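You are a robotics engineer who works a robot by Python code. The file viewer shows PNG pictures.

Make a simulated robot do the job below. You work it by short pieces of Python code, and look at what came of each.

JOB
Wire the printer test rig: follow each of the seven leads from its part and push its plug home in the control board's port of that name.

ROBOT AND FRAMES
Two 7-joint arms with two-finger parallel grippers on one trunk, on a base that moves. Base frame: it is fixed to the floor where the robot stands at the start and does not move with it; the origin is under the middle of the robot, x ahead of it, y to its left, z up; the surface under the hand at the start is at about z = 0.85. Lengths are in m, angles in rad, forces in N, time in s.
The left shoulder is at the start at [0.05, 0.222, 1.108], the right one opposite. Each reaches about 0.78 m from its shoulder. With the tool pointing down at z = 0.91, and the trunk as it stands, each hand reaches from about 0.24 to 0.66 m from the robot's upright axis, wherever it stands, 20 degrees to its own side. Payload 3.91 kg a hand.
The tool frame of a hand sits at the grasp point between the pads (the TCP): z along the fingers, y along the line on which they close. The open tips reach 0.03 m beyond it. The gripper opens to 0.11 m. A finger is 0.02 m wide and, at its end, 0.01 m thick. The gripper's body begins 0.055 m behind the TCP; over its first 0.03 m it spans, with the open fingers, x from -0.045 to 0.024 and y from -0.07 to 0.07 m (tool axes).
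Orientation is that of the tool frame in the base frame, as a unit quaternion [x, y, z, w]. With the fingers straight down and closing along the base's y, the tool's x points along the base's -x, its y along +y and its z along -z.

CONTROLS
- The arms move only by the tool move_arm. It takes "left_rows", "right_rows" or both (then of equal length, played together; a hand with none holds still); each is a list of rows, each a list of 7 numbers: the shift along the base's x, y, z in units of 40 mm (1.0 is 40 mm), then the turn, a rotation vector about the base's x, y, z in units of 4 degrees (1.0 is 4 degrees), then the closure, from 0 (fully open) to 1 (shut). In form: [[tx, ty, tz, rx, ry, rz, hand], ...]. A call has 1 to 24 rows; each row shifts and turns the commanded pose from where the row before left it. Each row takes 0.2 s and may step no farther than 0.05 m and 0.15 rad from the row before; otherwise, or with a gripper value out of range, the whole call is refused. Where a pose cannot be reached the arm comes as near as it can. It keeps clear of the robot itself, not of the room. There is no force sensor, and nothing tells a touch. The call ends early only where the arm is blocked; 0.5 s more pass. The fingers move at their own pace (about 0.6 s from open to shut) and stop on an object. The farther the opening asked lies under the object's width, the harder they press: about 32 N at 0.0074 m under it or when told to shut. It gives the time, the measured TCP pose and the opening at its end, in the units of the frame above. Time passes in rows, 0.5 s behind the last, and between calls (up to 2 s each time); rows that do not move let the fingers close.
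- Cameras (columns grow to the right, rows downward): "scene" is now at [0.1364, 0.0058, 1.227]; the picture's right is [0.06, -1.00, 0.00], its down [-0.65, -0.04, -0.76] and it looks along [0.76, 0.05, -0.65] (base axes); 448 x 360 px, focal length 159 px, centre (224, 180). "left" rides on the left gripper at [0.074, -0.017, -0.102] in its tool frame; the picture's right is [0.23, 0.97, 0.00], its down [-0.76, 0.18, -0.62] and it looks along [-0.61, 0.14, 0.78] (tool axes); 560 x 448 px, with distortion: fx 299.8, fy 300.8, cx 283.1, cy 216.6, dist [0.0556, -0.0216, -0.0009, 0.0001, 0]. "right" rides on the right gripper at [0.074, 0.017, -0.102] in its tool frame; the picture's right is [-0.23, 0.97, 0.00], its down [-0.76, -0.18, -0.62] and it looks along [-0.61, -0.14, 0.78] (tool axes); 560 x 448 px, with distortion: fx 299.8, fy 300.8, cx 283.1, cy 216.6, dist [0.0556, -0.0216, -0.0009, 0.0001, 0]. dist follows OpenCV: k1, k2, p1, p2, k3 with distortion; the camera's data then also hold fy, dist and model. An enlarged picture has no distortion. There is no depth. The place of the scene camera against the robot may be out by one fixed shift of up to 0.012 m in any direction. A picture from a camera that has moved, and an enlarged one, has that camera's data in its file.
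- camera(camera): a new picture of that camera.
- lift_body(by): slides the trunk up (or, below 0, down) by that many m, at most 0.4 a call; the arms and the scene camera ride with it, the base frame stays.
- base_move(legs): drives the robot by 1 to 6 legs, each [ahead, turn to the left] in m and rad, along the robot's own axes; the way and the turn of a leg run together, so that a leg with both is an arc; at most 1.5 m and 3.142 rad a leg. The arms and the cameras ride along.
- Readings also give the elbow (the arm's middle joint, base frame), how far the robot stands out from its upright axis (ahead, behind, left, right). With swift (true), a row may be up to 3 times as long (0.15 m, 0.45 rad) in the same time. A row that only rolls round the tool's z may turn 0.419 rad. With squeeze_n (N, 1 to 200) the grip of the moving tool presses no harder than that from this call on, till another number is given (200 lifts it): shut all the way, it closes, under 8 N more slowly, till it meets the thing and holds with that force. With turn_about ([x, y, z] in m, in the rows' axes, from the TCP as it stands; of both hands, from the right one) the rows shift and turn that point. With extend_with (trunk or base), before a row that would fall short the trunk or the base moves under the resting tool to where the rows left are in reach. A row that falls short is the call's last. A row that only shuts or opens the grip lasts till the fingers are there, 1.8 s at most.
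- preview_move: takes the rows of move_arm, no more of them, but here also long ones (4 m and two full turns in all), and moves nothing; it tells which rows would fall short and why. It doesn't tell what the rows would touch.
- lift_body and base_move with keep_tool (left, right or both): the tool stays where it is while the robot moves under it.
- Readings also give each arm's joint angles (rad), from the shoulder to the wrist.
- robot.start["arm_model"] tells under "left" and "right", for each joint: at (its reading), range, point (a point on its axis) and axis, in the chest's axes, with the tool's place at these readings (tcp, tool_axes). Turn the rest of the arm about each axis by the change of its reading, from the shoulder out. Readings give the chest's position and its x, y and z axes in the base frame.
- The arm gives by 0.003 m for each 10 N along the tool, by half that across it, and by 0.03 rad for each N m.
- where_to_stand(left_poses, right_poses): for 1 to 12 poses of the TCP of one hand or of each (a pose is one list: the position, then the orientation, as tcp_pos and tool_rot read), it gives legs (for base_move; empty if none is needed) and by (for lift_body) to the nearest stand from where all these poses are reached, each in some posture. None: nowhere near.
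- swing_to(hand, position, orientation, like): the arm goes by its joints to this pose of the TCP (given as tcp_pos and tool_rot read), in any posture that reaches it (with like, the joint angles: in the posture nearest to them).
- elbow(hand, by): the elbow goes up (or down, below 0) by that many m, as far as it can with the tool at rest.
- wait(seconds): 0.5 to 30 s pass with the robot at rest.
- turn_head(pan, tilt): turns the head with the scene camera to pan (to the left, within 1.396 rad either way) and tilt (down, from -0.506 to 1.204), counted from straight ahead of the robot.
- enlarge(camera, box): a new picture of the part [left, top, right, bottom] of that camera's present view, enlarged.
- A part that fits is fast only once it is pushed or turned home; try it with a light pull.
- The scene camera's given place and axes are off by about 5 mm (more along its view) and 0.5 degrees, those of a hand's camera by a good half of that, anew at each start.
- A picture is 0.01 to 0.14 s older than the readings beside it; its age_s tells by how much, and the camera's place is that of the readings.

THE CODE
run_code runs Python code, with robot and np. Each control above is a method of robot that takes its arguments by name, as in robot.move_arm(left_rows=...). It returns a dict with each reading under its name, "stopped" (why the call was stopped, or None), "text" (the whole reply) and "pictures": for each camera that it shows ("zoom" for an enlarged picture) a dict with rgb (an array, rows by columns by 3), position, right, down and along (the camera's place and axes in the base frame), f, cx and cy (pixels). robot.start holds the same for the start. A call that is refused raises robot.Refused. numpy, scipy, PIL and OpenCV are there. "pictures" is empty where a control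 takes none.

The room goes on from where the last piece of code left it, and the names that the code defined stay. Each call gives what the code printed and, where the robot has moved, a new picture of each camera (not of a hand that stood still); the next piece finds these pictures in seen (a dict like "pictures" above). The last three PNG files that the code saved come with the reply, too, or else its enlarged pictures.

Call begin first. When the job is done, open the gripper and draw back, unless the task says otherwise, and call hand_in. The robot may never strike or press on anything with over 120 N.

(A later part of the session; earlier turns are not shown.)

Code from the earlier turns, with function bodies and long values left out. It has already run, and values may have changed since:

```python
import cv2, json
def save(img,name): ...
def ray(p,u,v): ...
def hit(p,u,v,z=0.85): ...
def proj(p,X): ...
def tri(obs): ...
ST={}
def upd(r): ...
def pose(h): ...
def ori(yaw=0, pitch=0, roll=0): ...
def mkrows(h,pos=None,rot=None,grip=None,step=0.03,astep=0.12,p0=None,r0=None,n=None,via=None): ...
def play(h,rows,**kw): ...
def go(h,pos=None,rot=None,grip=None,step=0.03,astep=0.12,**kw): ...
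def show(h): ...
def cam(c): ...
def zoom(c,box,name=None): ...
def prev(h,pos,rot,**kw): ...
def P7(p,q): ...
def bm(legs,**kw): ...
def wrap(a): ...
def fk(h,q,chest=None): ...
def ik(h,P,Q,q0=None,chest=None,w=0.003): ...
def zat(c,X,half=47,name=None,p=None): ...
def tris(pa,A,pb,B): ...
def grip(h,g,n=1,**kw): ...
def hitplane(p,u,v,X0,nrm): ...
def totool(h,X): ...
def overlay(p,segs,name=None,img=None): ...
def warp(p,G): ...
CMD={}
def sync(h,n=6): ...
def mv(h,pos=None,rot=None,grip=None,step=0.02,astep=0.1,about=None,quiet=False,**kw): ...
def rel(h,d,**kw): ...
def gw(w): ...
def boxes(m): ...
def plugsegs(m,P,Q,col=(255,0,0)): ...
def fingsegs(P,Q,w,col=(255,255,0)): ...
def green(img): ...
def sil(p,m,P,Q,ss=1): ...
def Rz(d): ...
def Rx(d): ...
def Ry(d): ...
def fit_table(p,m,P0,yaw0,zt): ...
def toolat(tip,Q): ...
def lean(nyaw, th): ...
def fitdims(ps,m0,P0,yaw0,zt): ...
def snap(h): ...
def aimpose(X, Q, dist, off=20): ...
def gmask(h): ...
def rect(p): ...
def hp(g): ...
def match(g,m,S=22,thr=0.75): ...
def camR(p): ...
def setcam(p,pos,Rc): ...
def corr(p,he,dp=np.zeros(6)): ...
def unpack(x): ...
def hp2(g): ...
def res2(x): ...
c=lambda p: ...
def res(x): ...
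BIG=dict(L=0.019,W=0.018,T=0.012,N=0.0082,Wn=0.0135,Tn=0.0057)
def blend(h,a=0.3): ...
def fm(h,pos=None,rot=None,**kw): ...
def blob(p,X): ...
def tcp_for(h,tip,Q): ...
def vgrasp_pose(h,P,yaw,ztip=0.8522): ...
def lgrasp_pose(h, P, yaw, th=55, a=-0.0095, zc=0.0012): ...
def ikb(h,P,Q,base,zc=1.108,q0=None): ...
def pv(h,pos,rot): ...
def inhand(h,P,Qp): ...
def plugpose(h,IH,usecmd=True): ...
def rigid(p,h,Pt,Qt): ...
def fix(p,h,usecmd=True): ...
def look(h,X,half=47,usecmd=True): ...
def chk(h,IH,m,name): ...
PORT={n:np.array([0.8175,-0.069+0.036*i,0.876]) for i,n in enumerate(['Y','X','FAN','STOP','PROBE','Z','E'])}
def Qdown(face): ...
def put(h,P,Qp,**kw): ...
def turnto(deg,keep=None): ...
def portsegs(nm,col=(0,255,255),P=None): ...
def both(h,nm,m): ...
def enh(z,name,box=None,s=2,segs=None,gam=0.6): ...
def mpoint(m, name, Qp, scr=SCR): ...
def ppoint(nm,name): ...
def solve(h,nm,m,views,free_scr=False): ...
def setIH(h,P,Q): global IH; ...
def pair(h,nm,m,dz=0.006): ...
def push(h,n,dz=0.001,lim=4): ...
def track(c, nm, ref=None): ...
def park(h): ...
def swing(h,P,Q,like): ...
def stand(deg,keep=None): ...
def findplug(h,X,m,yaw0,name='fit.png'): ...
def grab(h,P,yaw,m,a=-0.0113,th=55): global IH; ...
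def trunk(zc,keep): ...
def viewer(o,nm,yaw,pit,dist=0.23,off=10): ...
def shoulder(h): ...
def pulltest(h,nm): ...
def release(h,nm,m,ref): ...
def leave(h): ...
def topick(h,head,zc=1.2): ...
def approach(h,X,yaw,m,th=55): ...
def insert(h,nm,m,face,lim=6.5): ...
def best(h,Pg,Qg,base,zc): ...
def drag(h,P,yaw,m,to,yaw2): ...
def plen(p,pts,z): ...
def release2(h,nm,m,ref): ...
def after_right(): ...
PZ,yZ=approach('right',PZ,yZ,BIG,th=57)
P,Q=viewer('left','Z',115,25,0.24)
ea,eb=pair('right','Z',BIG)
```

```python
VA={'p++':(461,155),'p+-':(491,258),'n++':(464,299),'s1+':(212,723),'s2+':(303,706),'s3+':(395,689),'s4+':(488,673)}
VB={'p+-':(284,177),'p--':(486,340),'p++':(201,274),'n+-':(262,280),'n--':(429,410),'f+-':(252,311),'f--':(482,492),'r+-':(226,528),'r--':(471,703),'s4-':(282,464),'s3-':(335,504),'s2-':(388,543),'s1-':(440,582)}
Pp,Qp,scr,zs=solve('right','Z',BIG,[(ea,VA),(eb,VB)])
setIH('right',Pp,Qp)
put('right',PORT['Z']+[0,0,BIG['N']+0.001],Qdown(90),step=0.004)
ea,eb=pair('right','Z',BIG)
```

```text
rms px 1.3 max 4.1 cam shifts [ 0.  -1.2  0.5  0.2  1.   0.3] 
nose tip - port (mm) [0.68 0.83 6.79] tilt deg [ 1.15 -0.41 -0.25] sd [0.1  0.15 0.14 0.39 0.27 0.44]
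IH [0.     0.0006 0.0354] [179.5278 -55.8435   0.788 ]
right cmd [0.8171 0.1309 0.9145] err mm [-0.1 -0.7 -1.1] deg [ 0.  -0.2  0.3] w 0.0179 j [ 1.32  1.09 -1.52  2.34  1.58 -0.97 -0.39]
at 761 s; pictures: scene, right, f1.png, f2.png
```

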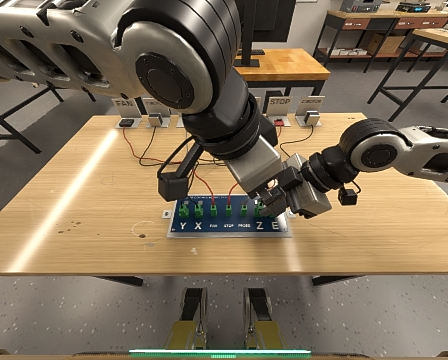

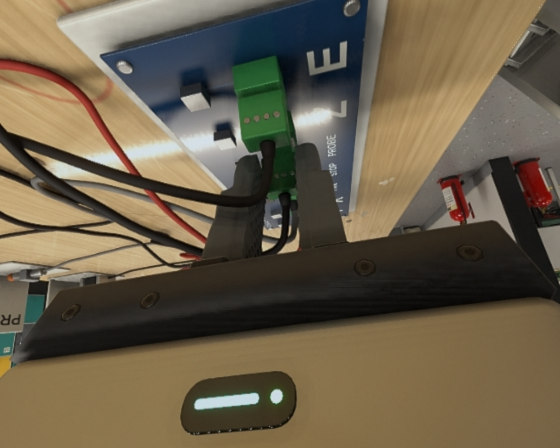

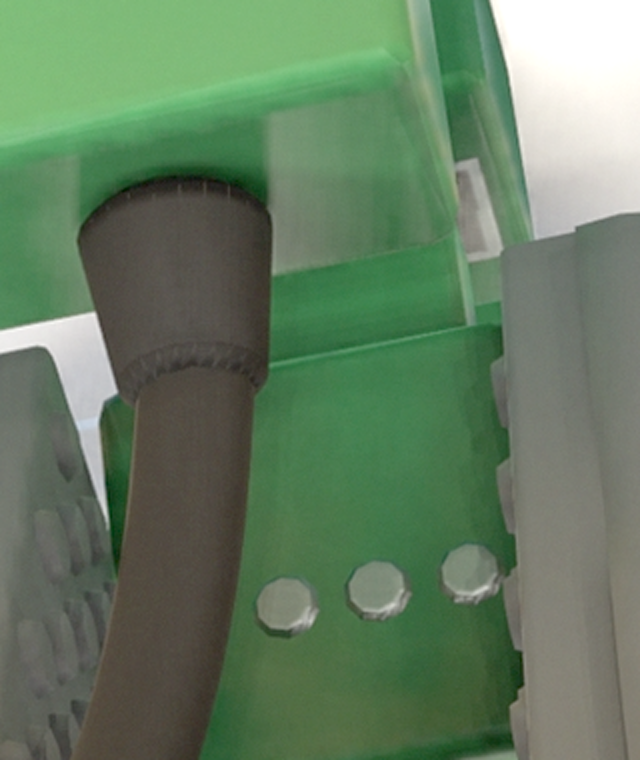

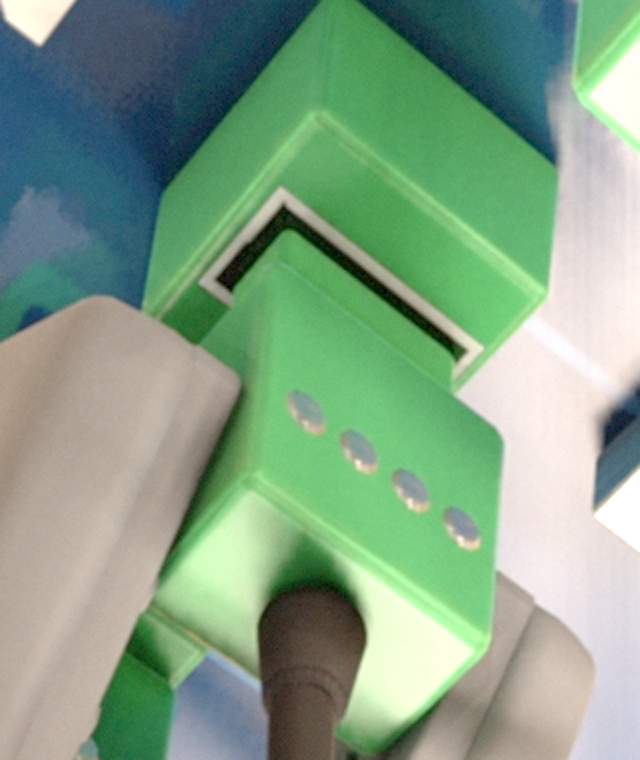

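```python
VA={'p++':(478,157),'p+-':(502,255),'s2+':(286,604),'s3+':(378,588),'s4+':(470,571)}
VB={'p+-':(281,186),'p--':(484,348),'p++':(198,283),'n+-':(289,226),'n--':(456,357),'f+-':(277,258),'f--':(505,438),'r+-':(249,474),'r--':(492,648),'s4-':(305,411),'s3-':(358,450),'s2-':(410,489),'s1-':(462,527)}
Pp,Qp,scr,zs=solve('right','Z',BIG,[(ea,VA),(eb,VB)])
setIH('right',Pp,Qp)
insert('right','Z',BIG,90)
ea,eb=pair('right','Z',BIG)
```

```text
rms px 1.5 max 4.6 cam shifts [-0.5 -0.4  0.7  0.4  0.7  0. ] 
nose tip - port (mm) [-0.23 -0.1   0.88] tilt deg [-0.11 -0.41  0.14] sd [0.12 0.17 0.16 0.42 0.34 0.46]
IH [0.     0.0003 0.0356] [178.7826 -55.9459   1.5244]
cmd 7.7 actual ~7.6 err [-1.1  0.3 -0.1] ff 0.0 0.0179
cmd 6.7 actual ~7.2 err [-0.6 -0.5  0.5] ff 0.0 0.0179
cmd 5.7 actual ~6.7 err [-0.3 -0.5  1. ] ff 0.0 0.0179
cmd 4.7 actual ~5.9 err [-0.3 -0.2  1.2] ff 0.1 0.0179
cmd 3.7 actual ~5.4 err [-0.3  0.   1.7] ff 0.1 0.0179
cmd 2.7 actual ~5.3 err [-0.1  0.7  2.6] ff 0.2 0.0179
cmd 1.7 actual ~4.6 err [-0.7  0.1  2.9] ff 0.4 0.0179
cmd 0.7 actual ~4.3 err [-0.7  0.2  3.6] ff 0.5 0.0179
cmd -0.3 actual ~0.6 err [-1.  -0.6  0.9] ff 0.6 0.0179
cmd -1.3 actual ~1.9 err [-0.4  0.9  3.2] ff 0.4 0.0179
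cmd -2.3 actual ~-0.5 err [-1.1  0.2  1.8] ff 0.6 0.0179
cmd -3.3 actual ~-0.9 err [-1.1  0.1  2.4] ff 0.5 0.0179
cmd -4.3 actual ~-0.9 err [-1.1  0.2  3.4] ff 0.5 0.0179
cmd -5.3 actual ~-1.0 err [-1.1  0.3  4.3] ff 0.6 0.0179
at 767 s; pictures: scene, right, f1.png, f2.png
```

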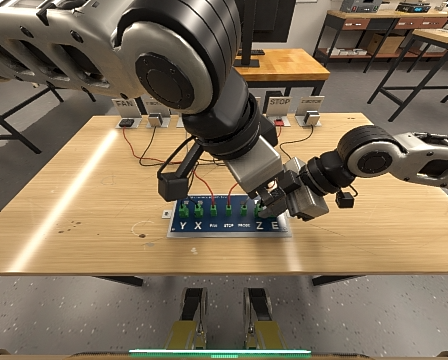

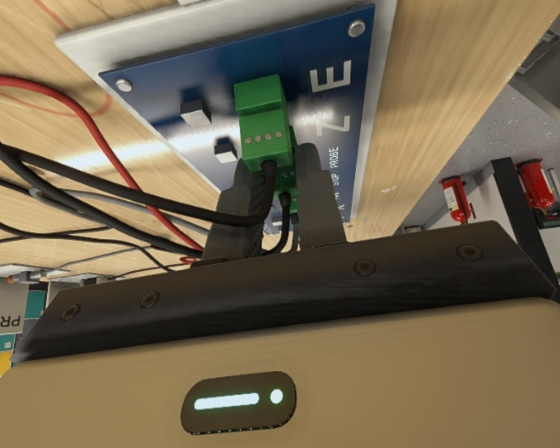

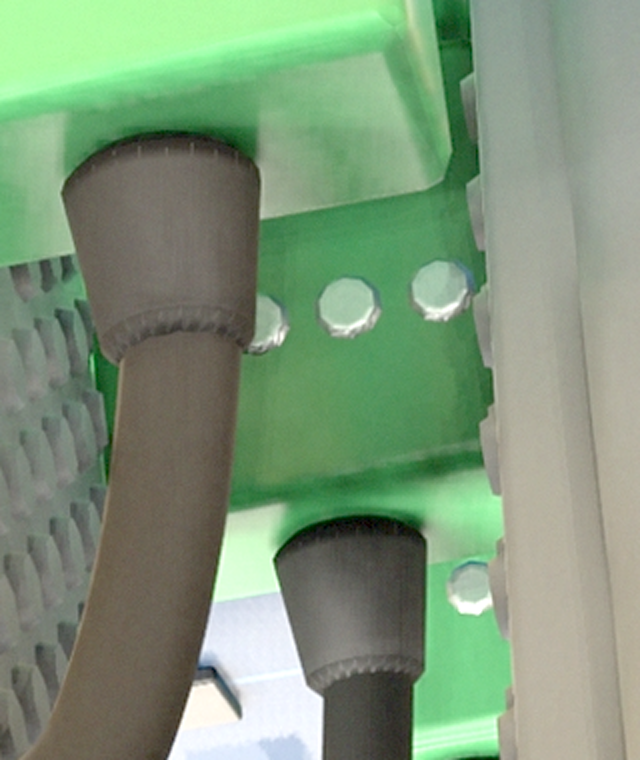

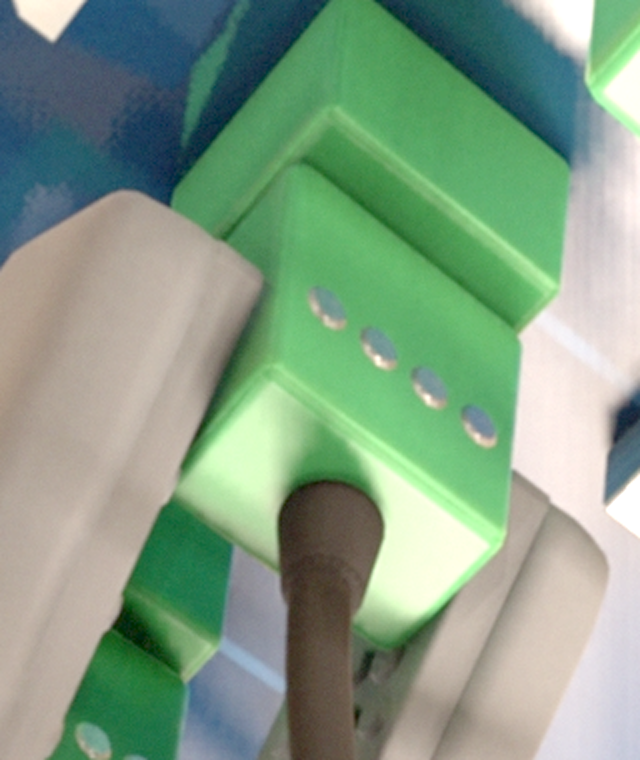

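```python
push('right',1,lim=99)
ref=pulltest('right','Z')
release2('right','Z',BIG,ref)
fm('left',CMD['left'][0]+[0,-0.03,0.03],quiet=True); park('left')
rel('right',[0,0.02,0.05],quiet=True); fm('right',[0.80,0.22,1.06],ori(200,15))
zoom('scene',[110,105,350,260],'f1.png');
```

```text
shoulder cmd above port -6.3 err [-1.   0.4  5.3] [-0.4 -0.   0.4] 0.0179
   plug rise vs port 0.00 mm [0 0] match 0.97 1.0
shoulder cmd above port 0.5 err [-1.1 -0.5 -1.3] [-0.  -0.1  0.1] 0.0179
shoulder cmd above port 1.7 err [-1.1 -0.5 -2.5] [ 0.2 -0.2  0.3] 0.0179
   plug rise vs port -0.18 mm [ 0 -1] match 0.97 0.99
shoulder cmd above port -2.3 err [-1.1 -0.4  1.4] [-0.2 -0.1  0.3] 0.0179
shoulder cmd above port -0.3 err [-1.1 -0.3 -0.6] [-0.2 -0.2  0.4] 0.0179
right cmd [0.8176 0.1669 0.9632] err mm [-0.  -1.3 -1.1] deg [-0.2 -0.2  0.4] w 0.028 j [ 1.4   1.23 -1.4   2.37  1.8  -1.08 -0.51]
   plug rise vs port 0.24 mm [5 2] match 0.86 0.85
left cmd [ 0.78 -0.25  1.09] err mm [-0.7 -0.2  1.8] deg [ 0.  -0.   0.1] w 0.11 j [ 1.92  1.27 -1.36  2.15  1.88 -1.8   0.51]
right cmd [0.8  0.22 1.06] err mm [-0.5  1.  -0.3] deg [ 0.1  0.2 -0.4] w 0.028 j [ 1.84  1.08 -1.34  2.36  1.78 -1.66  0.97]
at 780 s; pictures: scene, right, left, f1.png
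```

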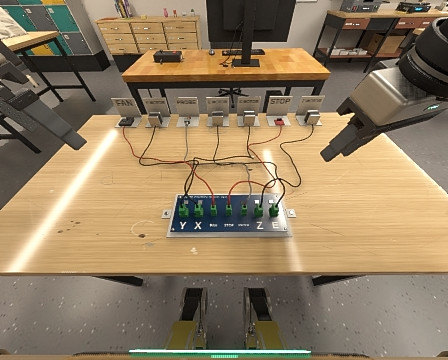

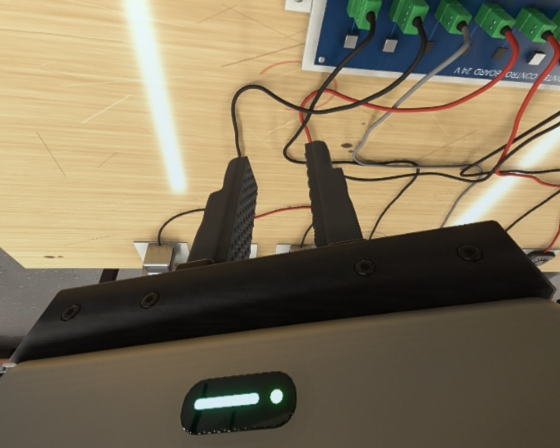

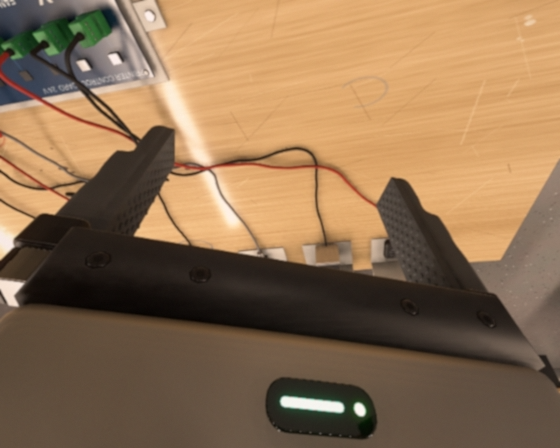

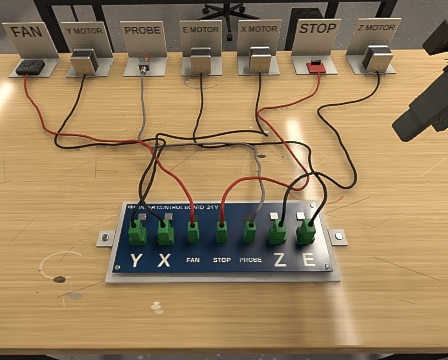

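```python
grip('right',0)
r=bm([[-0.2,0]]); sync('left',2); sync('right',2)
Q=ori(180,45); P=np.array([1.03,0.04+0.017,0.945])-Q.apply([0.074,0,-0.102]); print(P,P+Q.apply([0,0,0.03]),ik('right',P,Q))
fm('right',P+[0.02,0.05,0.07],Q); fm('right',P+[0,0,0.005],Q)
p=fix(cam('right'),'right'); tiles=[]
for nm in PORT:
    p,z=look('right',PORT[nm]+[0.007,0,0.006],47); u,v=proj(z,PORT[nm]+[0.007,0,0.006])[0]
    M=cv2.getRotationMatrix2D((float(u),float(v)),167,0.8); M[:,2]+=np.array([100-u,170-v])
    tiles.append(cv2.putText(cv2.warpAffine(z['rgb'],M,(200,340)),nm,(5,20),0,0.7,(255,255,255),2))
save(np.hstack(tiles[:4]),'f1.png'); save(np.hstack(tiles[4:]),'f2.png')
```

```text
base [1.3199, 0.0287, 3.135]
sync left [ 0.9783 -0.2492  1.0918] [0.1  0.05 0.95]
sync right [0.9977 0.2201 1.0602] [0.1  0.15 0.4 ]
[0.9055 0.057  0.9252] [0.8843 0.057  0.904 ] (array([ 1.4493,  0.3712, -1.698 ,  2.1672,  0.6172, -1.6823,  1.7939]), np.float64(0.00012047425834961694))
right cmd [0.9255 0.107  0.9952] err mm [-0.5 -0.9 -0.9] deg [-0.2  0.   0.2] w 0.1101 j [ 1.66  0.56 -1.64  2.37  0.84 -1.68  1.78]
right cmd [0.9055 0.057  0.9302] err mm [-0.3  1.6  0.2] deg [-0.1  0.   0.1] w 0.1101 j [ 1.55  0.36 -1.76  2.17  0.69 -1.64  1.85]
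at 789 s; pictures: scene, right, left, f1.png, f2.png
```

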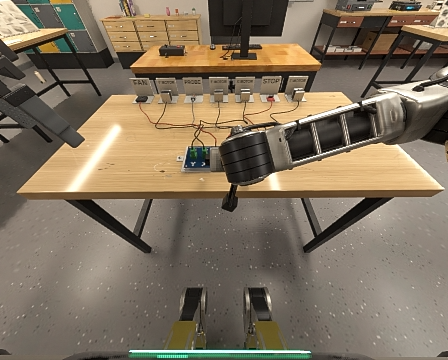

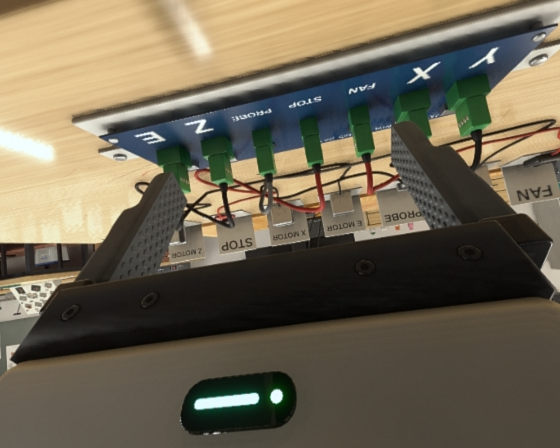

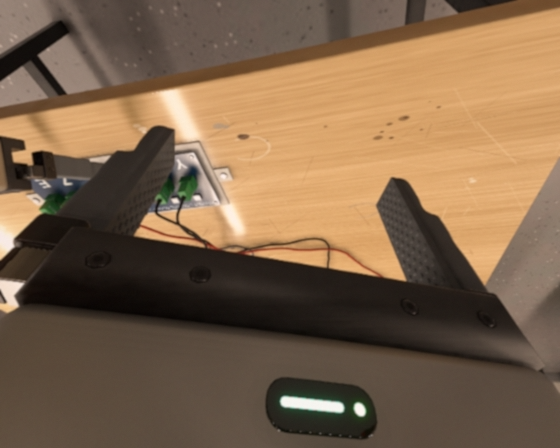

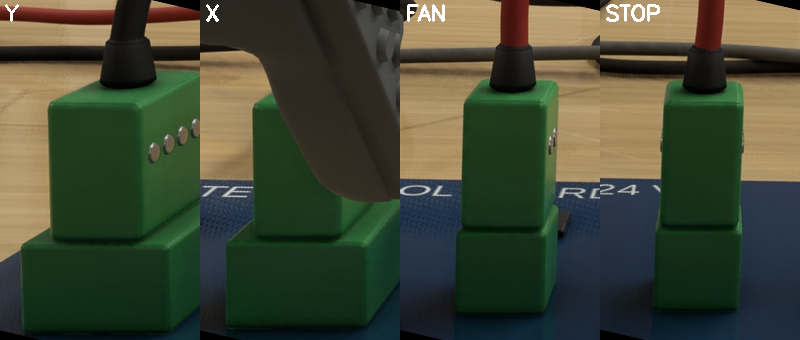

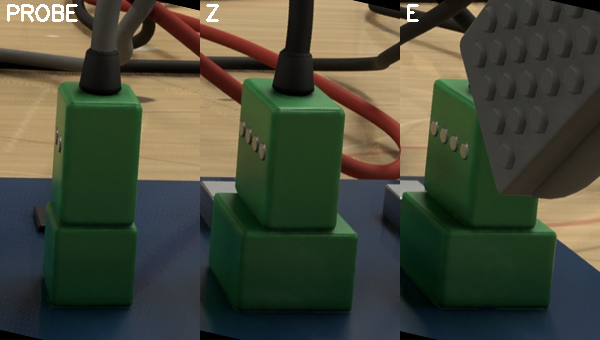

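```python
rel('right',[0.02,0.03,0.08]); fm('right',[0.98,0.31,1.09],ori(205,10),step=0.03)
upd(robot.wait(seconds=3)); upd(robot.turn_head(pan=0,tilt=0.7))
zoom('scene',[125,112,325,232],'f1.png'); zoom('scene',[180,170,275,225],'f2.png')
print(ST['left_width'],ST['right_width'])
```

```text
right cmd [0.9254 0.0875 1.0103] err mm [ 0.1  1.2 -0.6] deg [-0.  -0.2  0.1] w 0.1101 j [ 1.7   0.48 -1.57  2.32  0.93 -1.73  1.78]
right cmd [0.98 0.31 1.09] err mm [-0.6 -0.8  1.4] deg [ 0.  -0.1  0.2] w 0.1101 j [ 1.84  1.26 -1.26  2.13  1.88 -1.84  0.5 ]
0.11 0.1101
at 797 s; pictures: scene, right, f1.png, f2.png
```

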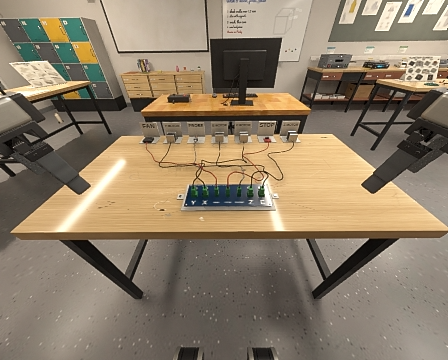

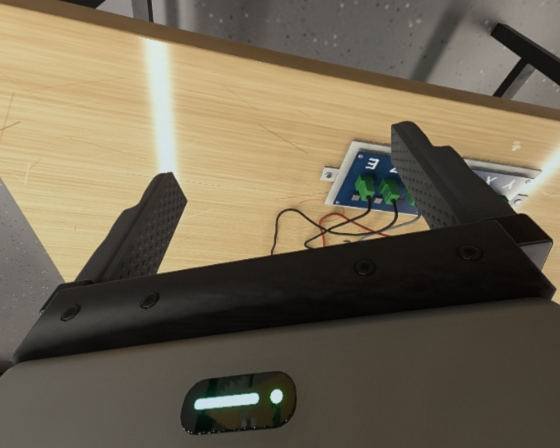

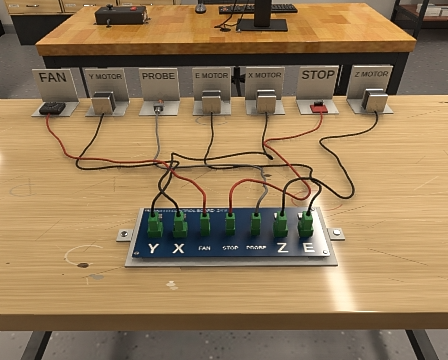

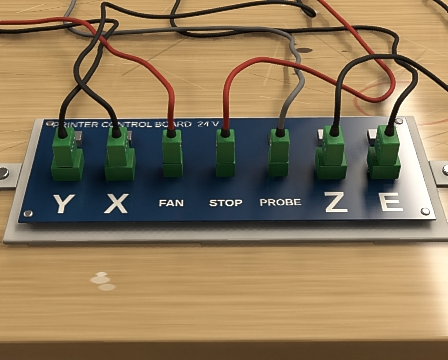

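Request:
hand_in()

```text
Handed in.
```

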